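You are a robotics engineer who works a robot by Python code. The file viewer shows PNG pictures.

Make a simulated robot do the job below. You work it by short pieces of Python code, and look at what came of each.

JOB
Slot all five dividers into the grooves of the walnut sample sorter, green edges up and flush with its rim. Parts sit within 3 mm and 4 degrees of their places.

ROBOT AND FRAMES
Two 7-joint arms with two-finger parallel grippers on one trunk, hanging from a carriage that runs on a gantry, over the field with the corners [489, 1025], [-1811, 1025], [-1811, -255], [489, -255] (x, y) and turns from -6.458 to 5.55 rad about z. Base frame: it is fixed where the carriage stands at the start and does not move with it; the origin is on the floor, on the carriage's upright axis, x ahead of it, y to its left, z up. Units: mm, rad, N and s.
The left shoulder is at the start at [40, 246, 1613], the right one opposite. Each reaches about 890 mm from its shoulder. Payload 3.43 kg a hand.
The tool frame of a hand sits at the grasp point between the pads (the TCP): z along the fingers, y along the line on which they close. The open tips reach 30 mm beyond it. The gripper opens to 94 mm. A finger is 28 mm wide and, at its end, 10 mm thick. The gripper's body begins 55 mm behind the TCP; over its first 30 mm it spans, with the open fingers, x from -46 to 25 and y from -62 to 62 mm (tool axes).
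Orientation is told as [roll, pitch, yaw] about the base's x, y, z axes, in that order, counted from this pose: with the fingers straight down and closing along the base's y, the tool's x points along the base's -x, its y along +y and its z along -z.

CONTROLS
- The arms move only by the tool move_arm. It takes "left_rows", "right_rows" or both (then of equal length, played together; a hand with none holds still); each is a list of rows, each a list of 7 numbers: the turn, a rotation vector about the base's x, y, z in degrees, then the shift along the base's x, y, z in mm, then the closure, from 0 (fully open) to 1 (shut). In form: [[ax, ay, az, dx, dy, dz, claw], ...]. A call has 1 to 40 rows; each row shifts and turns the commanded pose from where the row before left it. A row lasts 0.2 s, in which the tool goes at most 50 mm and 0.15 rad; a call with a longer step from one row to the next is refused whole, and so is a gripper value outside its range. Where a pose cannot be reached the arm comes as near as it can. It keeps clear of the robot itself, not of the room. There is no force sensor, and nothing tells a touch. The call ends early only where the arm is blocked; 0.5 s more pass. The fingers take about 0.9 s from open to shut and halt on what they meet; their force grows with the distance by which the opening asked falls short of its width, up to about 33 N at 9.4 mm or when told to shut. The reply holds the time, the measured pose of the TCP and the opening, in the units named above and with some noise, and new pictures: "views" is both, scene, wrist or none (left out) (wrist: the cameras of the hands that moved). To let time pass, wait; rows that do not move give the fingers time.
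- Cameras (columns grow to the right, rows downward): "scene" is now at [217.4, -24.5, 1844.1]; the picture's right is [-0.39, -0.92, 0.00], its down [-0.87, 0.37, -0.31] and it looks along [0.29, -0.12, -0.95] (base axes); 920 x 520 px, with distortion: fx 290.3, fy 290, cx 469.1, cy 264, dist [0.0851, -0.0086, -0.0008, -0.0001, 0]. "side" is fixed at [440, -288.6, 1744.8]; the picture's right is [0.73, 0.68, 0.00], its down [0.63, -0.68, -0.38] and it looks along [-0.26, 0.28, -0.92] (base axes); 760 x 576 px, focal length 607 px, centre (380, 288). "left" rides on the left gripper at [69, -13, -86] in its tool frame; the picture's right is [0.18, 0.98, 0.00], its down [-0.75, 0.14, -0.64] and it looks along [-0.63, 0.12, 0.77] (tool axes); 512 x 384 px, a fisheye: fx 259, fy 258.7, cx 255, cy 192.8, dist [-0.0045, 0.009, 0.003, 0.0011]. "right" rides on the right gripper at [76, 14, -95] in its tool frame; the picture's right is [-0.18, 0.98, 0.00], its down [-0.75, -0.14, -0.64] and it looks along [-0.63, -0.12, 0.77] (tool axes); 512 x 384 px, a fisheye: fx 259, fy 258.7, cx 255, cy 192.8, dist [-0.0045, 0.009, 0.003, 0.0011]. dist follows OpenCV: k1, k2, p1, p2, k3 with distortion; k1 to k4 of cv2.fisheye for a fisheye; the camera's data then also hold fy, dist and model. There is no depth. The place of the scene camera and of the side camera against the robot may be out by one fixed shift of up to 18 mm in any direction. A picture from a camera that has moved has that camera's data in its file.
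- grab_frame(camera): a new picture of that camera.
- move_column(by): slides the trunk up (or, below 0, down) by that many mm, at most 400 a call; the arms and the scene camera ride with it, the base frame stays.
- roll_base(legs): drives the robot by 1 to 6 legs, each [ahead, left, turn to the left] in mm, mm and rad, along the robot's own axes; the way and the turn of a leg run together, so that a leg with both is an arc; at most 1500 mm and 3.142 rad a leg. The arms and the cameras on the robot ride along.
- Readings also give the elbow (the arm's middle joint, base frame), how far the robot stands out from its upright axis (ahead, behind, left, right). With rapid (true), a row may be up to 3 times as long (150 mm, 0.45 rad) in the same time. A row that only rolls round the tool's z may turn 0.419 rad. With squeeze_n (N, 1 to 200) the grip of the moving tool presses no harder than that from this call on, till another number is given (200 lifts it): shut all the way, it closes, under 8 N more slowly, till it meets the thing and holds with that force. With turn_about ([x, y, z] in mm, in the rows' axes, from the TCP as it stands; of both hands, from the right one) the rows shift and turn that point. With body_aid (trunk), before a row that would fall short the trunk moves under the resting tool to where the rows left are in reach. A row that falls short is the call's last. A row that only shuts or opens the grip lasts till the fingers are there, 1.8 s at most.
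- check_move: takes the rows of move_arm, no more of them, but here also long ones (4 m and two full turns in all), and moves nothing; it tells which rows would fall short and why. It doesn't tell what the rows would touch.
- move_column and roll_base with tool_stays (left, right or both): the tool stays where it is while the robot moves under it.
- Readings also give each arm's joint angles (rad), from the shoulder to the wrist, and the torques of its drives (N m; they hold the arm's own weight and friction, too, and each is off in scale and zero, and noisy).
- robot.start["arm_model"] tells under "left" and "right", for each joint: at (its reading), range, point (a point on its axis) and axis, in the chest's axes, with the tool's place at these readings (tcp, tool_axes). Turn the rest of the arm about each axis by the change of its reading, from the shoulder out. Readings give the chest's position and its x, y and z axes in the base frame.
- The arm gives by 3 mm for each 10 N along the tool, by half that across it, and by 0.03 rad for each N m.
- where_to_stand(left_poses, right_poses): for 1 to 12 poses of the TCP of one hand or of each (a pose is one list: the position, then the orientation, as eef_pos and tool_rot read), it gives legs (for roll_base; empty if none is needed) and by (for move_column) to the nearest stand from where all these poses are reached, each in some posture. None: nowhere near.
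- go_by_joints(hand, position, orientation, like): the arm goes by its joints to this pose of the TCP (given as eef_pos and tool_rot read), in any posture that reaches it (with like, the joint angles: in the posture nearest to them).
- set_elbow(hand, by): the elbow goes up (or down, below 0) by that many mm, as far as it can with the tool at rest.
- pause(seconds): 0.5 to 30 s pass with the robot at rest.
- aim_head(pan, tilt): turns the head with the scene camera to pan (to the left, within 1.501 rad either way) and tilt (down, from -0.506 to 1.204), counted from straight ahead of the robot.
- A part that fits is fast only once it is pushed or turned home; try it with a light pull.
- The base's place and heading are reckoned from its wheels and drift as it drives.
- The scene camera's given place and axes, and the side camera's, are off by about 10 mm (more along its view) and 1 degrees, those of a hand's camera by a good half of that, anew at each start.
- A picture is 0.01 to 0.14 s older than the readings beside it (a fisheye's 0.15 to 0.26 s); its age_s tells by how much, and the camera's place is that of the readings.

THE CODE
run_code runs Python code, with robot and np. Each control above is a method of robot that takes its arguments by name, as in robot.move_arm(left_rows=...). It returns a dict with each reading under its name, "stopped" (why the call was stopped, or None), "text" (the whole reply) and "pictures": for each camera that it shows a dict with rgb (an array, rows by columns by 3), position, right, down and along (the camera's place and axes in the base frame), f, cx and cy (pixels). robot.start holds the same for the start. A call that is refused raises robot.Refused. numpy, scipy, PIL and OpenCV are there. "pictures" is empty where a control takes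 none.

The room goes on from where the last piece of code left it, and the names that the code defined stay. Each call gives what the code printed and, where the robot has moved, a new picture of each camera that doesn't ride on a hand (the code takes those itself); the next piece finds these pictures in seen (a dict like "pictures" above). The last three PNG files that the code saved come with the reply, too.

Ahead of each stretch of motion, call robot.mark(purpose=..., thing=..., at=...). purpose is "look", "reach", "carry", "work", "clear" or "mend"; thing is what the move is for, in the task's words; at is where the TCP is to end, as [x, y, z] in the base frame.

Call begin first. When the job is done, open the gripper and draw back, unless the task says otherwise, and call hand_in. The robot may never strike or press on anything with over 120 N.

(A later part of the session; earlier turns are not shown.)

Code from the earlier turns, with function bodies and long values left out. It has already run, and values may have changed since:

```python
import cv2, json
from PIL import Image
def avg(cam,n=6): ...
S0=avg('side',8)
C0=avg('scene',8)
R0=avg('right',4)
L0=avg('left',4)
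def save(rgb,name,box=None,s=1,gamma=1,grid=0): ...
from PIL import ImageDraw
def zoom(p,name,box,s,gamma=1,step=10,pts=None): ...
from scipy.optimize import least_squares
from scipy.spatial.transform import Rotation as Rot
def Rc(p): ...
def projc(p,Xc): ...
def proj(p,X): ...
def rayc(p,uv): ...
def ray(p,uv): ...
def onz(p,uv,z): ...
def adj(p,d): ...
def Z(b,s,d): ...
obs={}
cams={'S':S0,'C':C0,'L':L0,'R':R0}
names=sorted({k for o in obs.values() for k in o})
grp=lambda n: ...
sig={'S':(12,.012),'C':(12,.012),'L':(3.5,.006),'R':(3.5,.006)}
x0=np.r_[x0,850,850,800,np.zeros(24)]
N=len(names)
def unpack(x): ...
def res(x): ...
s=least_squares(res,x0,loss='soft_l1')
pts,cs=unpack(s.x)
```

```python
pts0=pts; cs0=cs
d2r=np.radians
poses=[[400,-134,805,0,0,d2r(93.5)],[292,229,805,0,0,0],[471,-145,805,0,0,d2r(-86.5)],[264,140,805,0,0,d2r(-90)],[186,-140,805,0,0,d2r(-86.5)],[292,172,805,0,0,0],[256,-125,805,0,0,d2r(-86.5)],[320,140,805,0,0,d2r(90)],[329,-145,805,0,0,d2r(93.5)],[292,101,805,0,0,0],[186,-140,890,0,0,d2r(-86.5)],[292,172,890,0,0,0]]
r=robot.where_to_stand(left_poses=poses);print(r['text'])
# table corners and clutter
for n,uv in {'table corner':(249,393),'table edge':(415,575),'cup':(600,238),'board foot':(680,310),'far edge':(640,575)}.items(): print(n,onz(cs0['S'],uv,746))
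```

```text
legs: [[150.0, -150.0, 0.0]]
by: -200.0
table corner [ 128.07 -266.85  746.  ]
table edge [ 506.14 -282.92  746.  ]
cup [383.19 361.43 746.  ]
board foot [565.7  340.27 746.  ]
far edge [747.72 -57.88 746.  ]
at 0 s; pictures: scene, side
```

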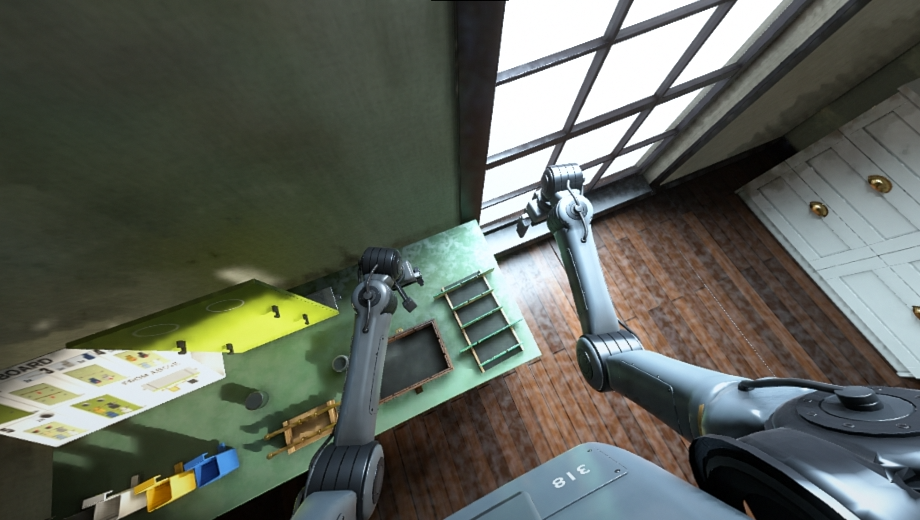

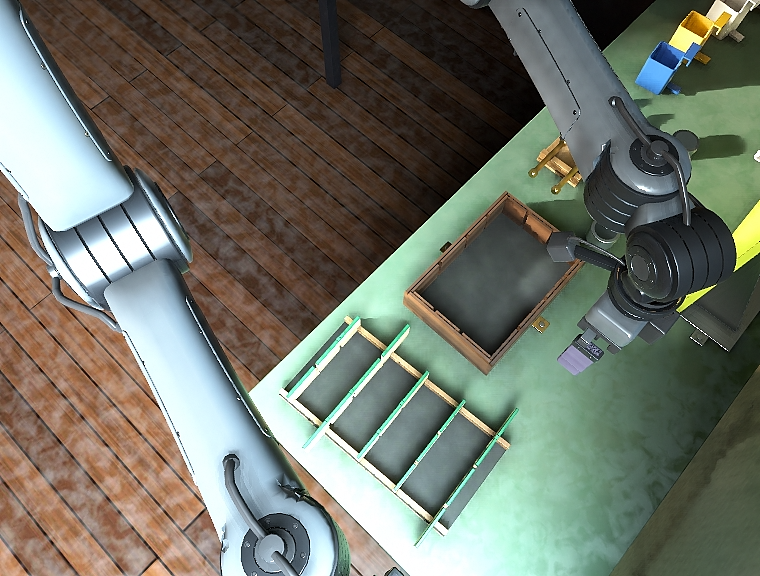

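```python
AM=robot.start['arm_model']['left']
at=np.array(AM['at']);rng=np.array(AM['range']);PT=np.array(AM['point']);AX=np.array(AM['axis']);AX/=np.linalg.norm(AX,axis=1)[:,None]
R00=np.diag([-1.,1,-1])
def fk(q):
    R=np.eye(3);t=np.zeros(3);js=[]
    for i in range(7):
        js.append(R@PT[i]+t)
        Ri=Rot.from_rotvec(AX[i]*(q[i]-at[i])).as_matrix()
        t=t+R@(PT[i]-Ri@PT[i]);R=R@Ri
    return R@np.array(AM['tcp'])+t,R@R00,js
def Rtool(rpy): return Rot.from_euler('xyz',rpy).as_matrix()@R00
mid=rng.mean(1);half=(rng[:,1]-rng[:,0])/2
def ik(p,R,q0):
    def f(q):
        a,B,_=fk(q);return np.r_[(a-p),300*Rot.from_matrix(B@R.T).as_rotvec(),0.5*((q-mid)/half)**3]
    s=least_squares(f,np.clip(q0,rng[:,0]+1e-3,rng[:,1]-1e-3),bounds=(rng[:,0],rng[:,1]),max_nfev=60)
    return s.x,np.linalg.norm(s.fun[:6])
for st in [(0,-200,-170),(60,-200,-170),(60,-190,-150),(0,-190,-200),(150,-150,-200)]:
    ch=np.array([st[0],st[1],1613+st[2]]);print(st)
    for ps in poses:
        q0=at.copy();q0[6]+=ps[5]
        q,e=ik(np.array(ps[:3])-ch,Rtool(ps[3:]),q0)
        print('  ',ps[:3],round(np.degrees(ps[5])),q,round(e,2),'marg',round(np.min(half-abs(q-mid)),2))
```

```text
(0, -200, -170)
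   [400, -134, 805] 94 [ 0.06 -0.07 -0.45  1.26  0.15 -1.34  1.94] 0.0 marg 0.33
   [292, 229, 805] 0 [-0.22  0.11  0.53  1.48 -0.75 -1.27  0.22] 0.0 marg 0.51
   [471, -145, 805] -86 [ 0.31 -0.09 -0.43  0.95 -0.17 -1.27 -0.91] 0.01 marg 0.31
   [264, 140, 805] -90 [-0.38  0.2   0.22  1.64 -0.8  -1.2  -0.94] 0.03 marg 0.6
   [186, -140, 805] -86 [-0.    0.41 -1.05  1.67 -0.66 -1.24  0.21] 0.0 marg 0.77
   [292, 172, 805] 0 [-0.28  0.06  0.39  1.58 -0.63 -1.29  0.24] 0.0 marg 0.47
   [256, -125, 805] -86 [-0.06  0.3  -0.76  1.59 -0.66 -1.28 -0.09] 0.0 marg 0.7
   [320, 140, 805] 90 [-0.24  0.08  0.28  1.55 -0.56 -1.31  1.87] 0.01 marg 0.48
   [329, -145, 805] 94 [-0.1  -0.01 -0.57  1.44  0.29 -1.35  1.92] 0.0 marg 0.39
   [292, 101, 805] 0 [-0.31  0.21  0.09  1.62 -0.76 -1.23  0.7 ] 0.0 marg 0.61
   [186, -140, 890] -86 [-0.3   0.35 -0.83  1.99 -0.09 -1.53 -0.54] 0.0 marg 0.48
   [292, 172, 890] 0 [-0.28 -0.07  0.26  1.86  0.74 -1.58 -1.01] 0.0 marg 0.33
(60, -200, -170)
   [400, -134, 805] 94 [-0.09 -0.01 -0.53  1.43  0.25 -1.35  1.92] 0.0 marg 0.39
   [292, 229, 805] 0 [-0.37  0.1   0.56  1.59 -0.85 -1.2   0.31] 0.0 marg 0.5
   [471, -145, 805] -86 [ 0.19  0.03 -0.54  1.17 -0.47 -1.29 -0.53] 0.0 marg 0.43
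   [264, 140, 805] -90 [-0.55  0.26  0.18  1.75 -0.77 -1.11 -0.88] 0.0 marg 0.6
   [186, -140, 805] -86 [-0.    0.49 -1.25  1.75 -0.48 -1.24  0.23] 0.0 marg 0.76
   [292, 172, 805] 0 [-0.45  0.18  0.34  1.67 -0.83 -1.16  0.55] 0.01 marg 0.58
   [256, -125, 805] -86 [-0.08  0.42 -0.94  1.69 -0.6  -1.25  0.06] 0.0 marg 0.76
   [320, 140, 805] 90 [-0.4   0.09  0.29  1.67 -0.64 -1.25  1.94] 0.0 marg 0.49
   [329, -145, 805] 94 [-0.21  0.09 -0.67  1.57  0.28 -1.34  2.03] 0.0 marg 0.49
   [292, 101, 805] 0 [-0.49  0.19  0.11  1.74 -0.65 -1.2   0.61] 0.0 marg 0.6
   [186, -140, 890] -86 [-0.27  0.47 -0.95  2.04 -0.46 -1.5  -0.02] 0.0 marg 0.47
   [292, 172, 890] 0 [-0.39 -0.17  0.33  1.97  0.83 -1.53 -1.2 ] 0.0 marg 0.23
(60, -190, -150)
   [400, -134, 805] 94 [-0.06 -0.02 -0.54  1.34  0.18 -1.29  2.  ] 0.0 marg 0.38
   [292, 229, 805] 0 [-0.39  0.15  0.46  1.53 -0.76 -1.13  0.33] 0.0 marg 0.56
   [471, -145, 805] -86 [ 0.22  0.   -0.58  1.07 -0.37 -1.23 -0.59] 0.01 marg 0.4
   [264, 140, 805] -90 [-0.54  0.27  0.11  1.69 -0.64 -1.08 -0.95] 0.02 marg 0.61
   [186, -140, 805] -86 [ 0.06  0.45 -1.33  1.66 -0.46 -1.19  0.28] 0.0 marg 0.81
   [292, 172, 805] 0 [-0.45  0.24  0.23  1.61 -0.73 -1.1   0.56] 0.01 marg 0.64
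   [256, -125, 805] -86 [ 0.01  0.4  -1.05  1.6  -0.58 -1.19  0.12] 0.01 marg 0.81
   [320, 140, 805] 90 [-0.39  0.12  0.21  1.61 -0.55 -1.2   1.93] 0.0 marg 0.52
   [329, -145, 805] 94 [-0.18  0.07 -0.68  1.48  0.22 -1.28  2.1 ] 0.01 marg 0.47
   [292, 101, 805] 0 [-0.47  0.25  0.01  1.68 -0.57 -1.14  0.63] 0.0 marg 0.65
   [186, -140, 890] -86 [-0.19  0.45 -1.02  1.95 -0.58 -1.45  0.14] 0.0 marg 0.56
   [292, 172, 890] 0 [-0.38 -0.24  0.38  1.93  0.65 -1.46 -1.09] 0.0 marg 0.16
(0, -190, -200)
   [400, -134, 805] 94 [ 0.05 -0.07 -0.49  1.35  0.28 -1.42  1.85] 0.0 marg 0.33
   [292, 229, 805] 0 [-0.21 -0.    0.62  1.61 -0.74 -1.39  0.12] 0.01 marg 0.4
   [471, -145, 805] -86 [ 0.32 -0.06 -0.46  1.04 -0.41 -1.34 -0.65] 0.01 marg 0.34
   [264, 140, 805] -90 [-0.38  0.12  0.3   1.75 -0.94 -1.3  -0.89] 0.0 marg 0.52
   [186, -140, 805] -86 [-0.11  0.37 -0.91  1.77 -0.68 -1.36  0.12] 0.0 marg 0.65
   [292, 172, 805] 0 [-0.29  0.01  0.45  1.68 -0.75 -1.38  0.31] 0.03 marg 0.41
   [256, -125, 805] -86 [-0.12  0.25 -0.66  1.68 -0.7  -1.39 -0.12] 0.0 marg 0.62
   [320, 140, 805] 90 [-0.25  0.02  0.32  1.67 -0.59 -1.4   1.85] 0.0 marg 0.42
   [329, -145, 805] 94 [-0.1  -0.01 -0.63  1.51  0.48 -1.43  1.79] 0.0 marg 0.39
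   [292, 101, 805] 0 [-0.32  0.12  0.18  1.72 -0.84 -1.35  0.69] 0.0 marg 0.52
   [186, -140, 890] -86 [-0.28  0.35 -0.89  2.06  0.02 -1.62 -0.59] 0.0 marg 0.39
   [292, 172, 890] 0 [-0.32  0.02  0.17  1.96  0.74 -1.67 -0.89] 0.0 marg 0.33
(150, -150, -200)
   [400, -134, 805] 94 [-0.18  0.08 -0.85  1.62  0.55 -1.42  1.94] 0.01 marg 0.49
   [292, 229, 805] 0 [-0.68  0.07  0.49  1.88 -0.91 -1.11  0.5 ] 0.01 marg 0.47
   [471, -145, 805] -86 [ 0.07  0.08 -0.7   1.43 -0.67 -1.4  -0.15] 0.0 marg 0.48
   [264, 140, 805] -90 [-0.76  0.69 -0.25  2.   -0.53 -0.98 -0.44] 0.0 marg 0.39
   [186, -140, 805] -86 [ 0.1   0.4  -1.6   1.8  -0.48 -1.37  0.56] 0.0 marg 0.64
   [292, 172, 805] 0 [-0.76  0.44  0.06  1.95 -0.74 -1.03  0.94] 0.0 marg 0.39
   [256, -125, 805] -86 [ 0.    0.42 -1.28  1.8  -0.6  -1.36  0.39] 0.0 marg 0.65
   [320, 140, 805] 90 [-0.7   0.11  0.16  1.95 -0.55 -1.21  2.04] 0.0 marg 0.45
   [329, -145, 805] 94 [-0.23  0.17 -1.05  1.69  0.69 -1.39  2.  ] 0.01 marg 0.57
   [292, 101, 805] 0 [-0.54  0.75 -0.48  1.98 -0.61 -1.05  1.37] 0.0 marg 0.53
   [186, -140, 890] -86 [-0.1   0.45 -1.4   2.07 -0.44 -1.62  0.35] 0.0 marg 0.39
   [292, 172, 890] 0 [-0.66 -0.32  0.23  2.22  1.01 -1.45 -1.39] 0.01 marg 0.08
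at 0 s; pictures: none, as the robot has not moved
```

```python
V={}   # stored views
def show(r):
    print({k:r[k] for k in ('stopped','clock','left_eef_pos','left_tool_rot','left_width','left_joint angles','left_joint torques','chest position') if k in r})
def snap(name,r,n=4):
    p=avg('left',n); p['tcp']=np.array(r['left_eef_pos'],float); p['rpy']=np.array(r['left_tool_rot'],float); p['w']=r['left_width']; p['q']=np.array(r['left_joint angles']);p['chest']=np.array(r['chest position'])
    V[name]=p; return p
L0.update(tcp=np.array(robot.start['left_eef_pos']),rpy=np.array(robot.start['left_tool_rot']),w=94.3);V['start']=L0
robot.mark(purpose='reach',thing='short divider with both notches up',at=[489,-141,915])
r=robot.roll_base(legs=[[30,-200,0]]);print(r['text'])
snap('roll',r)
r=robot.move_column(by=-150);print(r['text'])
snap('col',r)
save(V['roll']['rgb'],'a.png',None,2);save(V['col']['rgb'],'b.png',None,2)
```

```text
clock: 1.9
left_eef_pos: [489.8, -140.1, 1063.3]
left_tool_rot: [-0.001, 0.0, 0.001]
left_width: 94.3
left_joint angles: [0.185, -0.079, -0.401, 1.363, -0.063, -1.564, 0.471]
left_joint torques: [13.35, -5.6, 0.68, 9.97, -0.14, -0.02, 0.11]
left_elbow: [160.2, 2.3, 1285.8]
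right_eef_pos: [494.3, -553.3, 1114.6]
right_tool_rot: [-0.001, -0.001, -0.001]
right_width: 93.8
right_joint angles: [0.133, 0.035, 0.241, 1.581, 0.014, -1.719, -0.258]
right_joint torques: [13.26, 4.07, -0.5, 8.81, 0.02, -0.01, -0.09]
right_elbow: [144.5, -465.5, 1281.0]
trunk travel left (down, up): [-766.0, 15.0]
robot x, y, heading: [29.9, -198.6, -0.001]
stands out: [513.0, 94.0, 308.0, 416.0]
chest position: [30.3, -199.5, 1612.9]
chest axes: [[1.0, -0.0001, 0.0], [0.0001, 1.0, -0.0001], [0.0, 0.0001, 1.0]]
head pan, tilt: [-0.403, 1.251]
clock: 4.2
left_eef_pos: [488.7, -139.3, 913.7]
left_tool_rot: [-0.001, 0.0, 0.001]
left_width: 94.3
left_joint angles: [0.185, -0.079, -0.401, 1.365, -0.063, -1.567, 0.469]
left_joint torques: [14.17, -6.19, 0.49, 9.89, -0.07, 0.06, 0.09]
left_elbow: [160.2, 8.7, 1134.5]
right_eef_pos: [496.3, -553.2, 964.5]
right_tool_rot: [-0.001, -0.001, -0.001]
right_width: 93.8
right_joint angles: [0.133, 0.035, 0.241, 1.581, 0.014, -1.719, -0.258]
right_joint torques: [13.47, 3.86, -0.64, 8.55, 0.0, 0.07, -0.09]
right_elbow: [144.4, -462.6, 1134.4]
trunk travel left (down, up): [-616.0, 165.0]
robot x, y, heading: [30.1, -199.1, -0.001]
stands out: [513.0, 94.0, 308.0, 416.0]
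chest position: [29.5, -200.1, 1462.9]
chest axes: [[1.0, -0.0001, 0.0001], [0.0001, 1.0, 0.0], [-0.0001, 0.0, 1.0]]
head pan, tilt: [-0.403, 1.251]
at 4 s; pictures: scene, side, a.png, b.png
```

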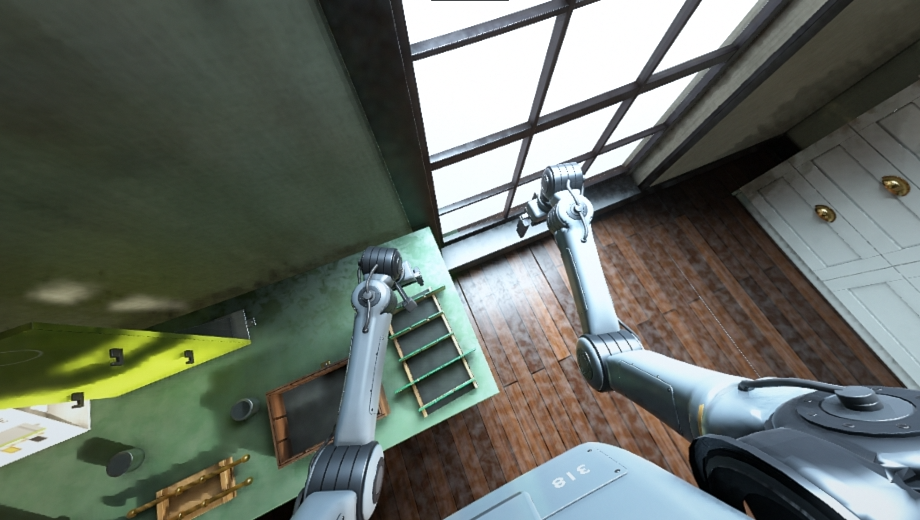

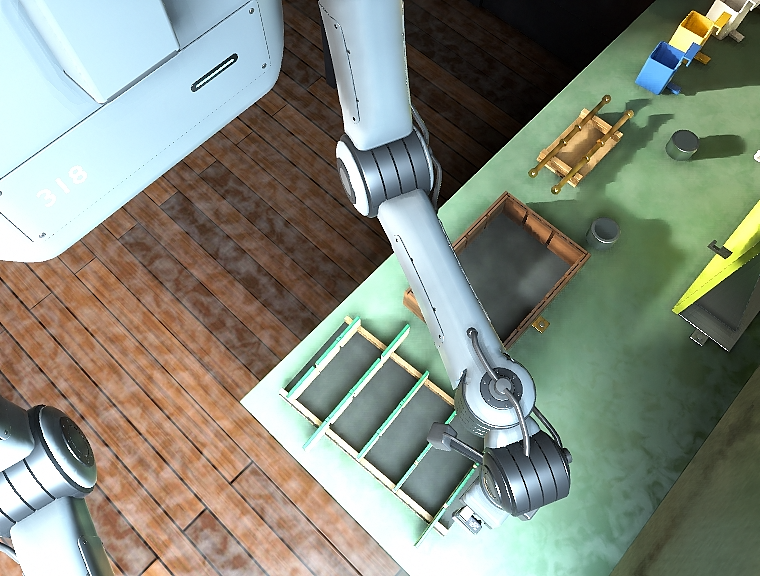

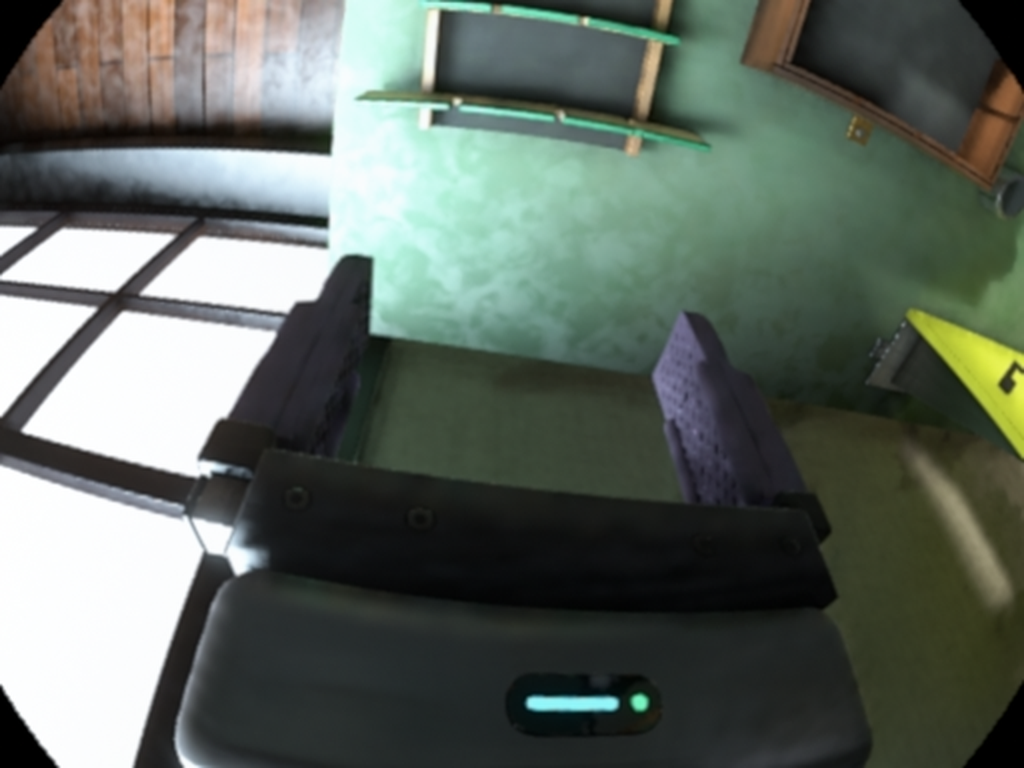

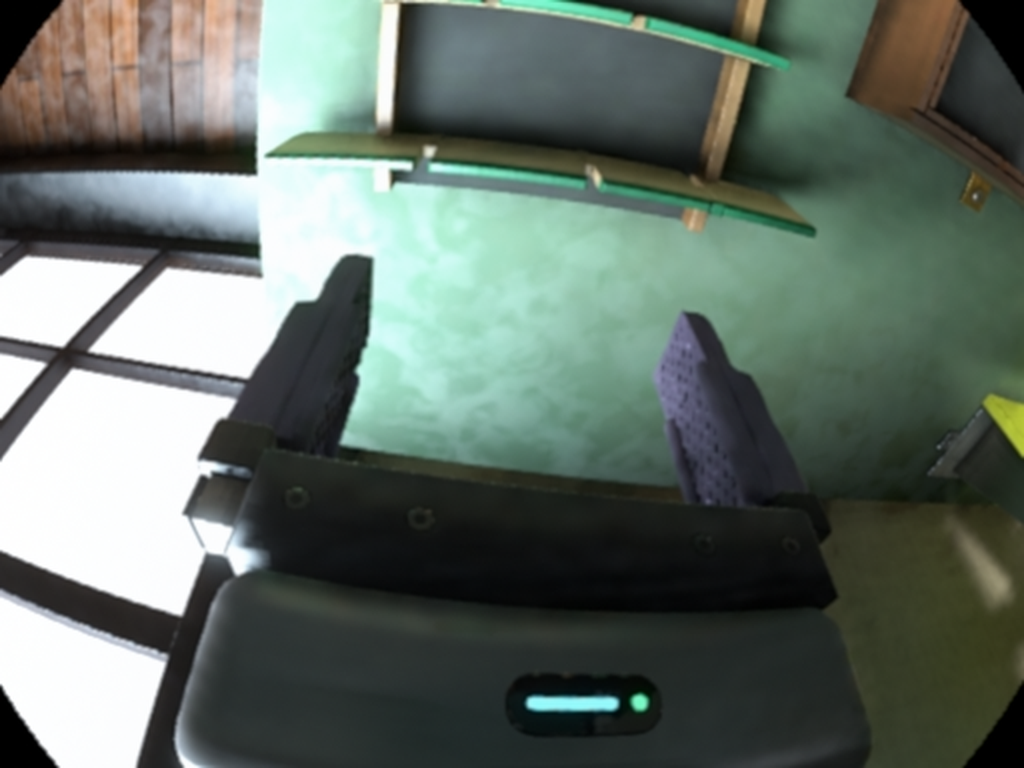

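```python
for k in V:
    p=V[k];print(k,p['position'],p['tcp'],p['position']-p['tcp'],np.round(Rc(p),4).tolist())
for i in range(3):
    r_=robot.grab_frame(camera='left');print(r_['pictures']['left']['position'],r_['text'],r_['taken'])
print(fk(V['col']['q'])[0]+[30,-200,1463],fk(V['roll']['q'])[0]+[30,-200,1613])
print(seen['side']['position'],seen['scene']['position'])
zoom(V['roll'],'a.png',(170,0,370,90),7,0.8)
zoom(V['roll'],'b.png',(362,0,512,110),8,0.7)
zoom(V['col'],'c.png',(125,0,415,125),5,0.8)
```

```text
start [ 392.1   44.3 1150.2] [ 459.4   58.8 1065.1] [-67.3 -14.5  85.1] [[-0.1846, 0.754, 0.6303], [0.9828, 0.142, 0.118], [-0.0005, 0.6413, -0.7673]]
roll [ 420.3 -152.  1149.3] [ 489.8 -140.1 1063.3] [-69.5 -11.9  86. ] [[-0.183, 0.7538, 0.6311], [0.9831, 0.1398, 0.1181], [0.0008, 0.6421, -0.7667]]
col [ 421.9 -153.9 1000.5] [ 488.7 -139.3  913.7] [-66.8 -14.6  86.8] [[-0.1828, 0.7529, 0.6322], [0.9831, 0.1399, 0.1178], [0.0002, 0.6431, -0.7658]]
[ 421.9 -153.9 1000.5] taken 
[ 421.9 -153.9 1000.5] taken 
[ 421.9 -153.9 1000.5] taken 
[ 489.37 -140.37  914.25] [ 489.47 -140.45 1063.53]
[ 440.  -288.6 1744.8] [ 247.4 -223.9 1694.2]
at 4 s; pictures: a.png, b.png, c.png
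```

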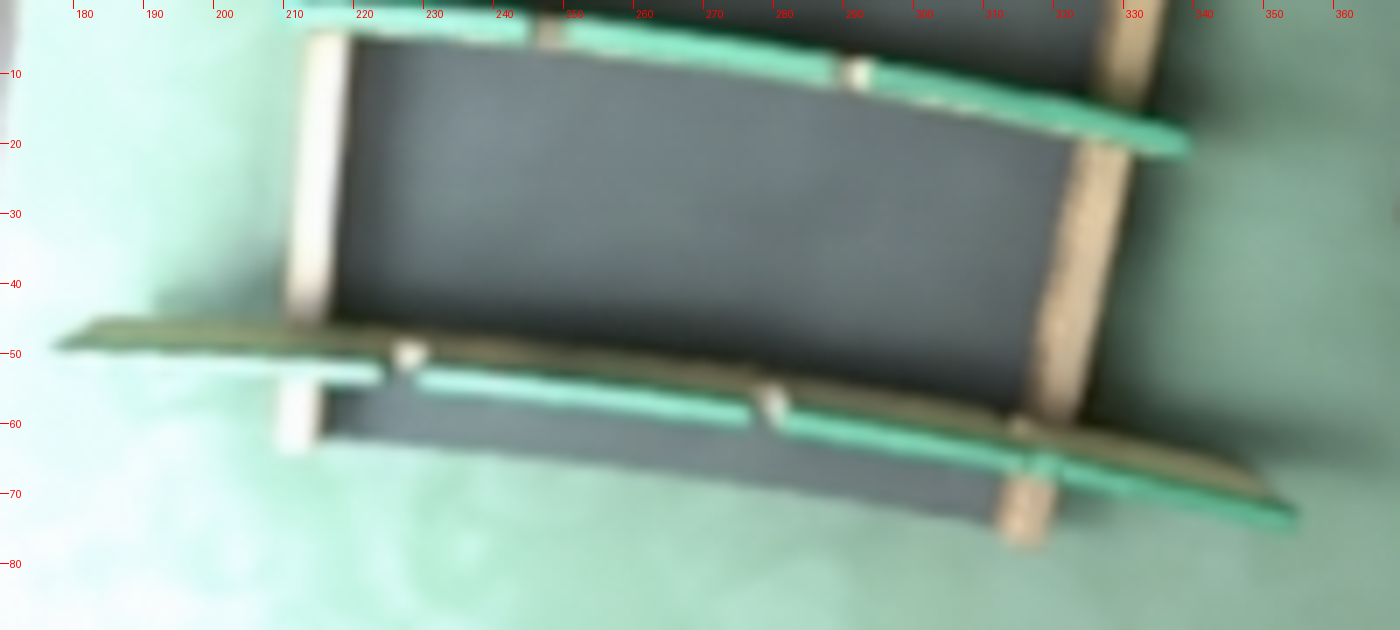

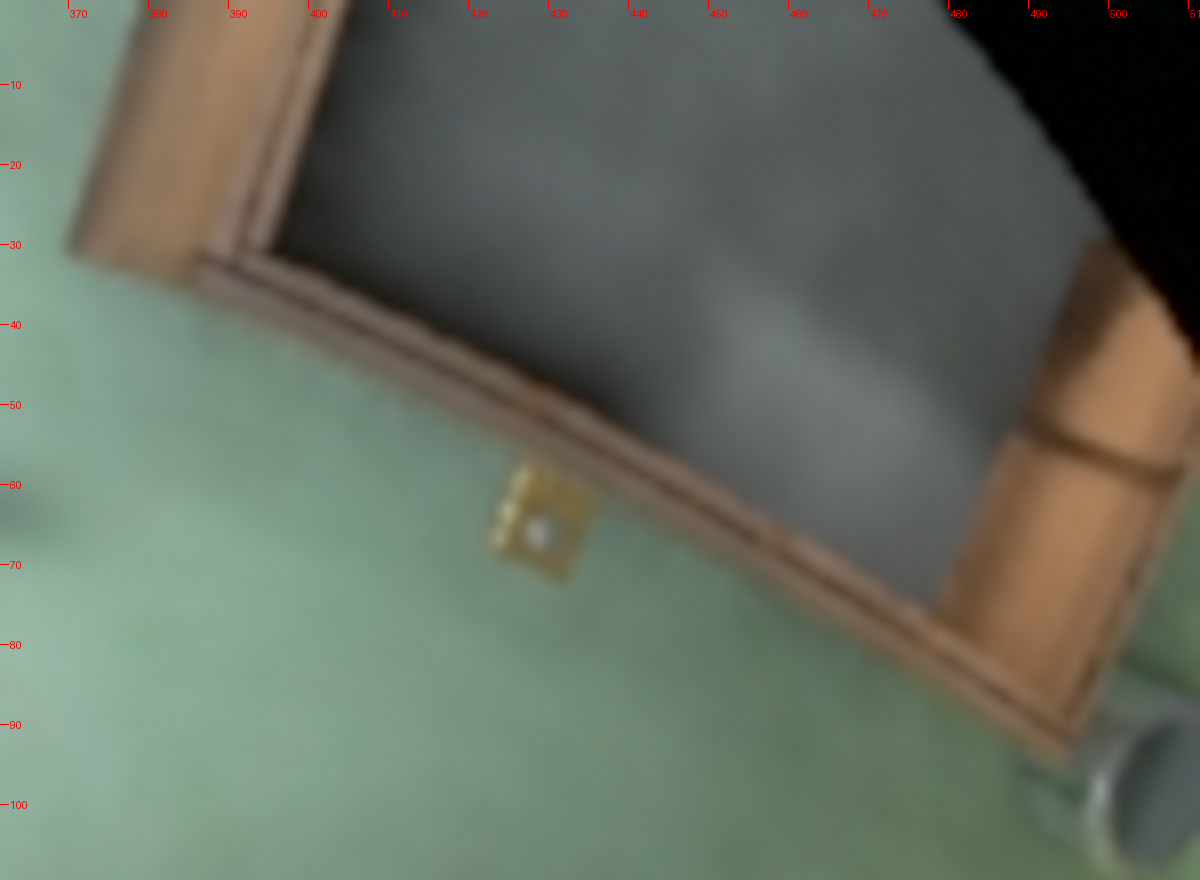

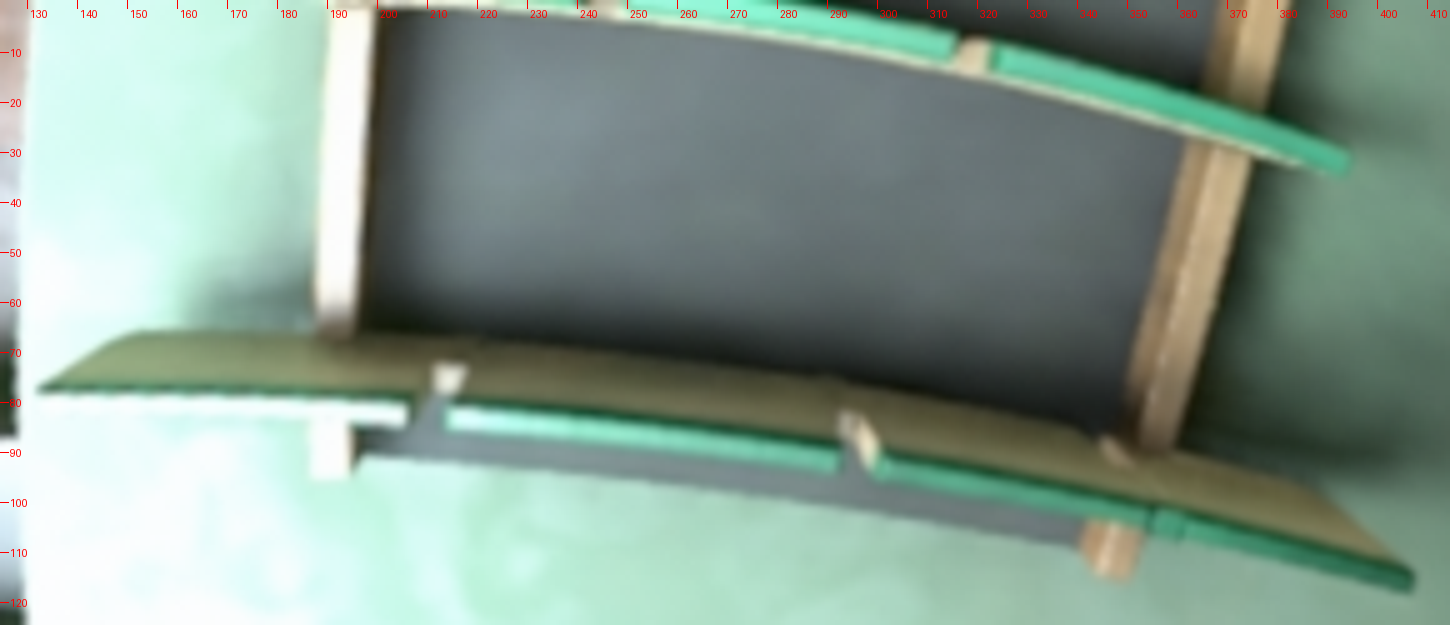

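```python
CH=np.array([30,-200,1463.])
cmd={'p':np.array([489.4,-140.4,913.9]),'R':np.eye(3),'c':0.}
def Rz(deg): return Rot.from_euler('z',deg,degrees=True).as_matrix()
def make_rows(way,yaw=0.,claw=None,vmax=40,wmax=8.3,turn=(0,1),clawspan=(0,1),blend=25,n=None,rotvec=None):
    """way: list of absolute waypoints; yaw: relative turn (deg) spread over the part 'turn' of the time"""
    Pw=[cmd['p']]+[np.array(w,float) for w in way]
    dense=[Pw[0]]
    for i in range(1,len(Pw)-1):
        a,b,c=Pw[i-1],Pw[i],Pw[i+1]
        la,lc=np.linalg.norm(a-b),np.linalg.norm(c-b)
        s=b+(a-b)/la*min(blend,la*.5);e=b+(c-b)/lc*min(blend,lc*.5)
        for t in np.linspace(0,1,12): dense.append((1-t)**2*s+2*t*(1-t)*b+t*t*e)
    dense.append(Pw[-1]);dense=np.array(dense)
    Ls=np.r_[0,np.cumsum(np.linalg.norm(np.diff(dense,axis=0),axis=1))]
    def prof(t,a=.2):
        t=np.clip(t,0,1);v=1/(1-a)
        return np.where(t<a,v*t*t/(2*a),np.where(t>1-a,1-v*(1-t)**2/(2*a),v*(t-a/2)))
    rv=np.array([0,0,yaw],float) if rotvec is None else np.array(rotvec,float)
    for m in ([n] if n else range(1,41)):
        t=np.linspace(0,1,m+1);s=prof(t)*Ls[-1]
        X=np.array([np.interp(s,Ls,dense[:,k]) for k in range(3)]).T
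        A=prof((t-turn[0])/(turn[1]-turn[0]),.12)
        if np.linalg.norm(np.diff(X,axis=0),axis=1).max()<=vmax and np.abs(np.diff(A)).max()*np.linalg.norm(rv)<=wmax: break
    c1=cmd['c'] if claw is None else claw
    Cc=cmd['c']+(c1-cmd['c'])*np.clip((t-clawspan[0])/(clawspan[1]-clawspan[0]),0,1)
    return [[*map(float,rv*(A[i+1]-A[i])),*map(float,X[i+1]-X[i]),float(Cc[i+1])] for i in range(m)]
LOG=[]
def play(rows,**kw):
    global last
    r=robot.move_arm(left_rows=rows,**kw)
    for w in rows:
        cmd['p']=cmd['p']+np.array(w[3:6]);cmd['R']=Rot.from_rotvec(w[:3],degrees=True).as_matrix()@cmd['R'];cmd['c']=w[6]
    last=r;show(r)
    f,Rf,_=fk(np.array(r['left_joint angles']))
    print('cmd',cmd['p'],Rot.from_matrix(cmd['R']).as_euler('xyz',degrees=True),'fk',f+CH,Rot.from_matrix(Rf@R00).as_euler('xyz',degrees=True),'read',np.degrees(r['left_tool_rot']))
    LOG.append((cmd['p'].copy(),cmd['R'].copy(),r))
    return r
def snapc(name,n=4):
    p=snap(name,last,n);p['cmdp']=cmd['p'].copy();p['cmdR']=cmd['R'].copy();return p
rows=make_rows([[400,-141,875]],93.5,claw=0.6)
print(len(rows),robot.check_move(left_rows=rows)['text'])
robot.mark(purpose='reach',thing='short divider with both notches up',at=[400,-141,875])
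play(rows);p=snapc('a4');save(p['rgb'],'a.png',None,2.5,0.8)
```

```text
13 every row is in reach
{'stopped': None, 'clock': 7.1, 'left_eef_pos': [399.9, -141.8, 874.2], 'left_tool_rot': [0.0, 0.0, 1.634], 'left_width': 37.3, 'left_joint angles': [-0.01, -0.089, -0.576, 1.45, 0.789, -1.457, 1.426], 'left_joint torques': [8.92, -7.2, 0.23, 9.6, -0.07, 0.0, 0.13], 'chest position': [29.5, -200.1, 1462.9]}
cmd [ 400. -141.  875.] [ 0.   0.  93.5] fk [ 400.76 -140.82  874.17] [-0.   -0.04 93.65] read [ 0.    0.   93.62]
at 7 s; pictures: scene, side, a.png
```

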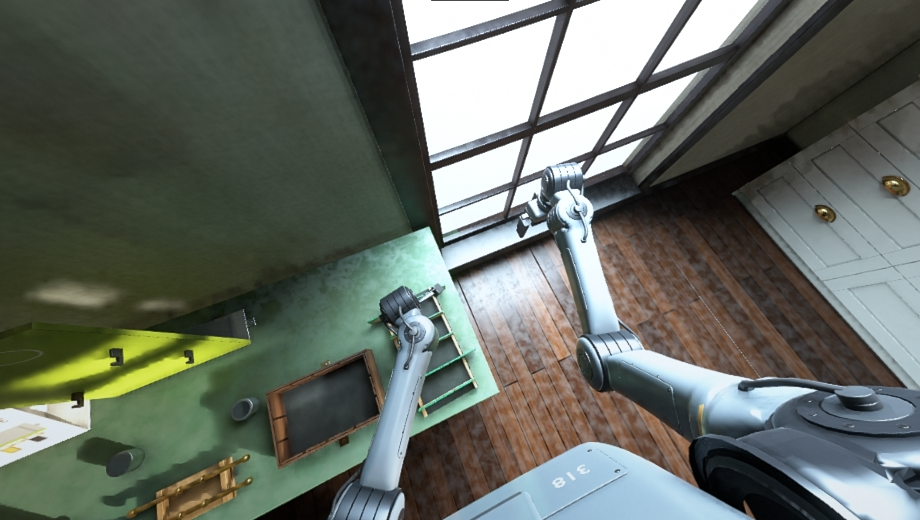

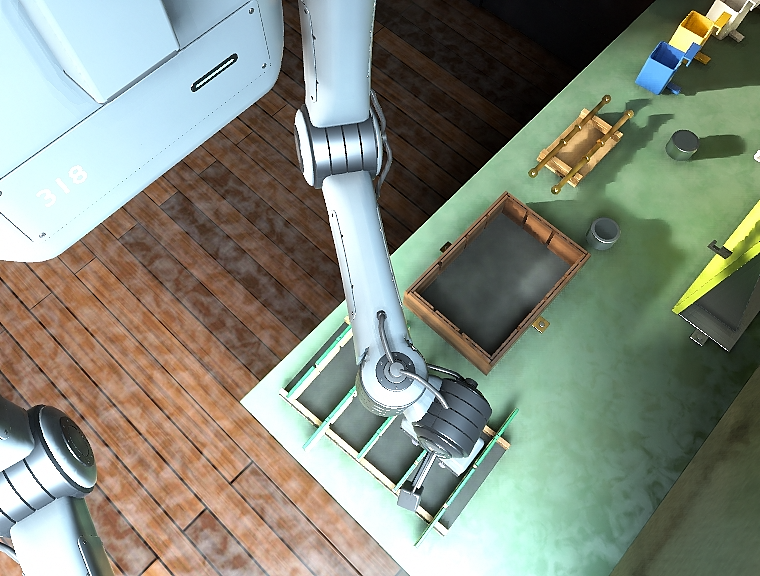

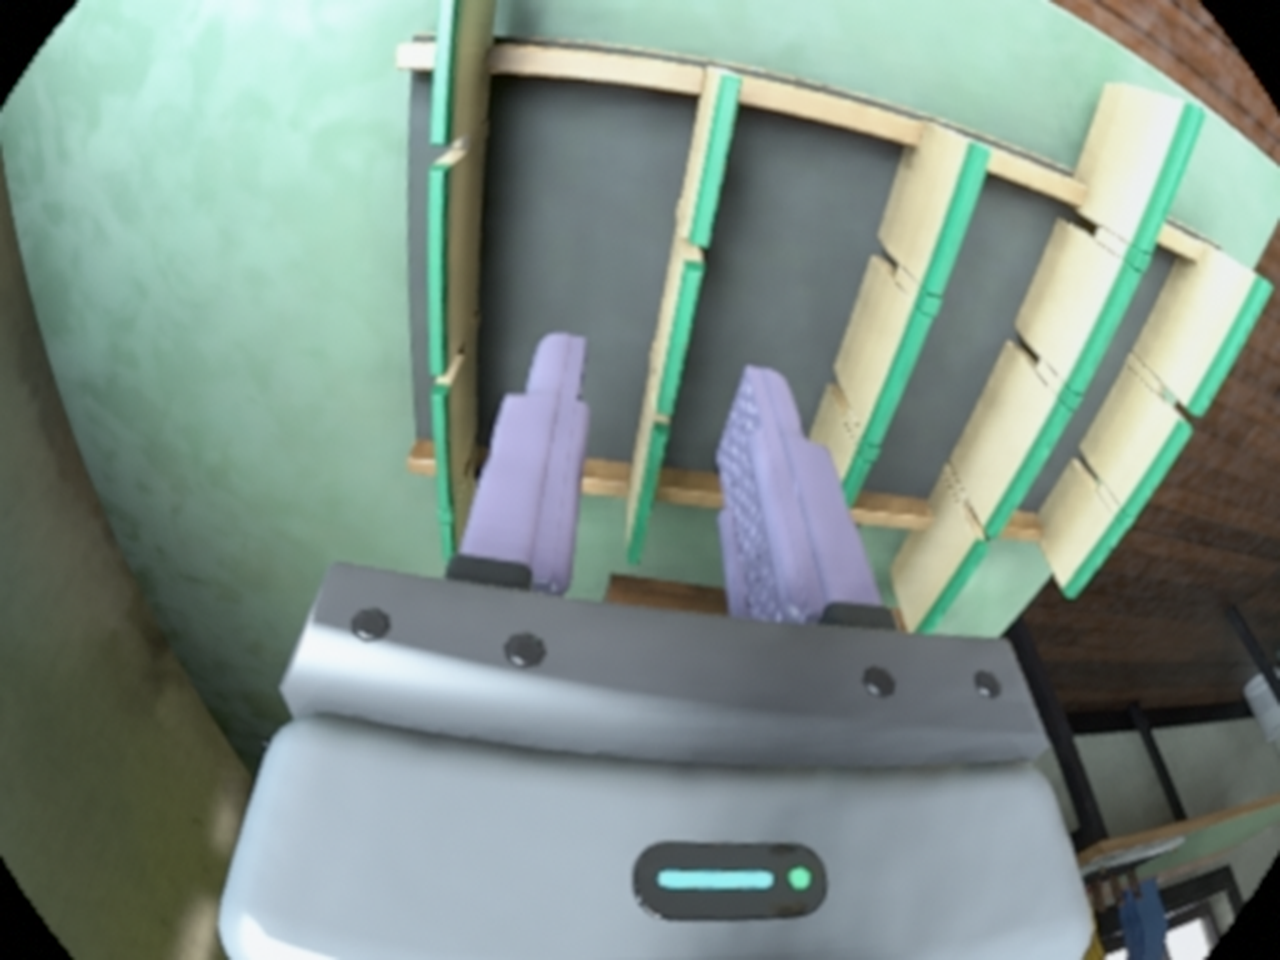

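```python
p=V['a4']
zoom(p,'a.png',(150,0,310,120),8,0.9)
zoom(p,'b.png',(150,120,310,240),8,0.9)
zoom(p,'c.png',(312,20,512,260),5.5,0.9)
```

```text
at 7 s; pictures: a.png, b.png, c.png
```

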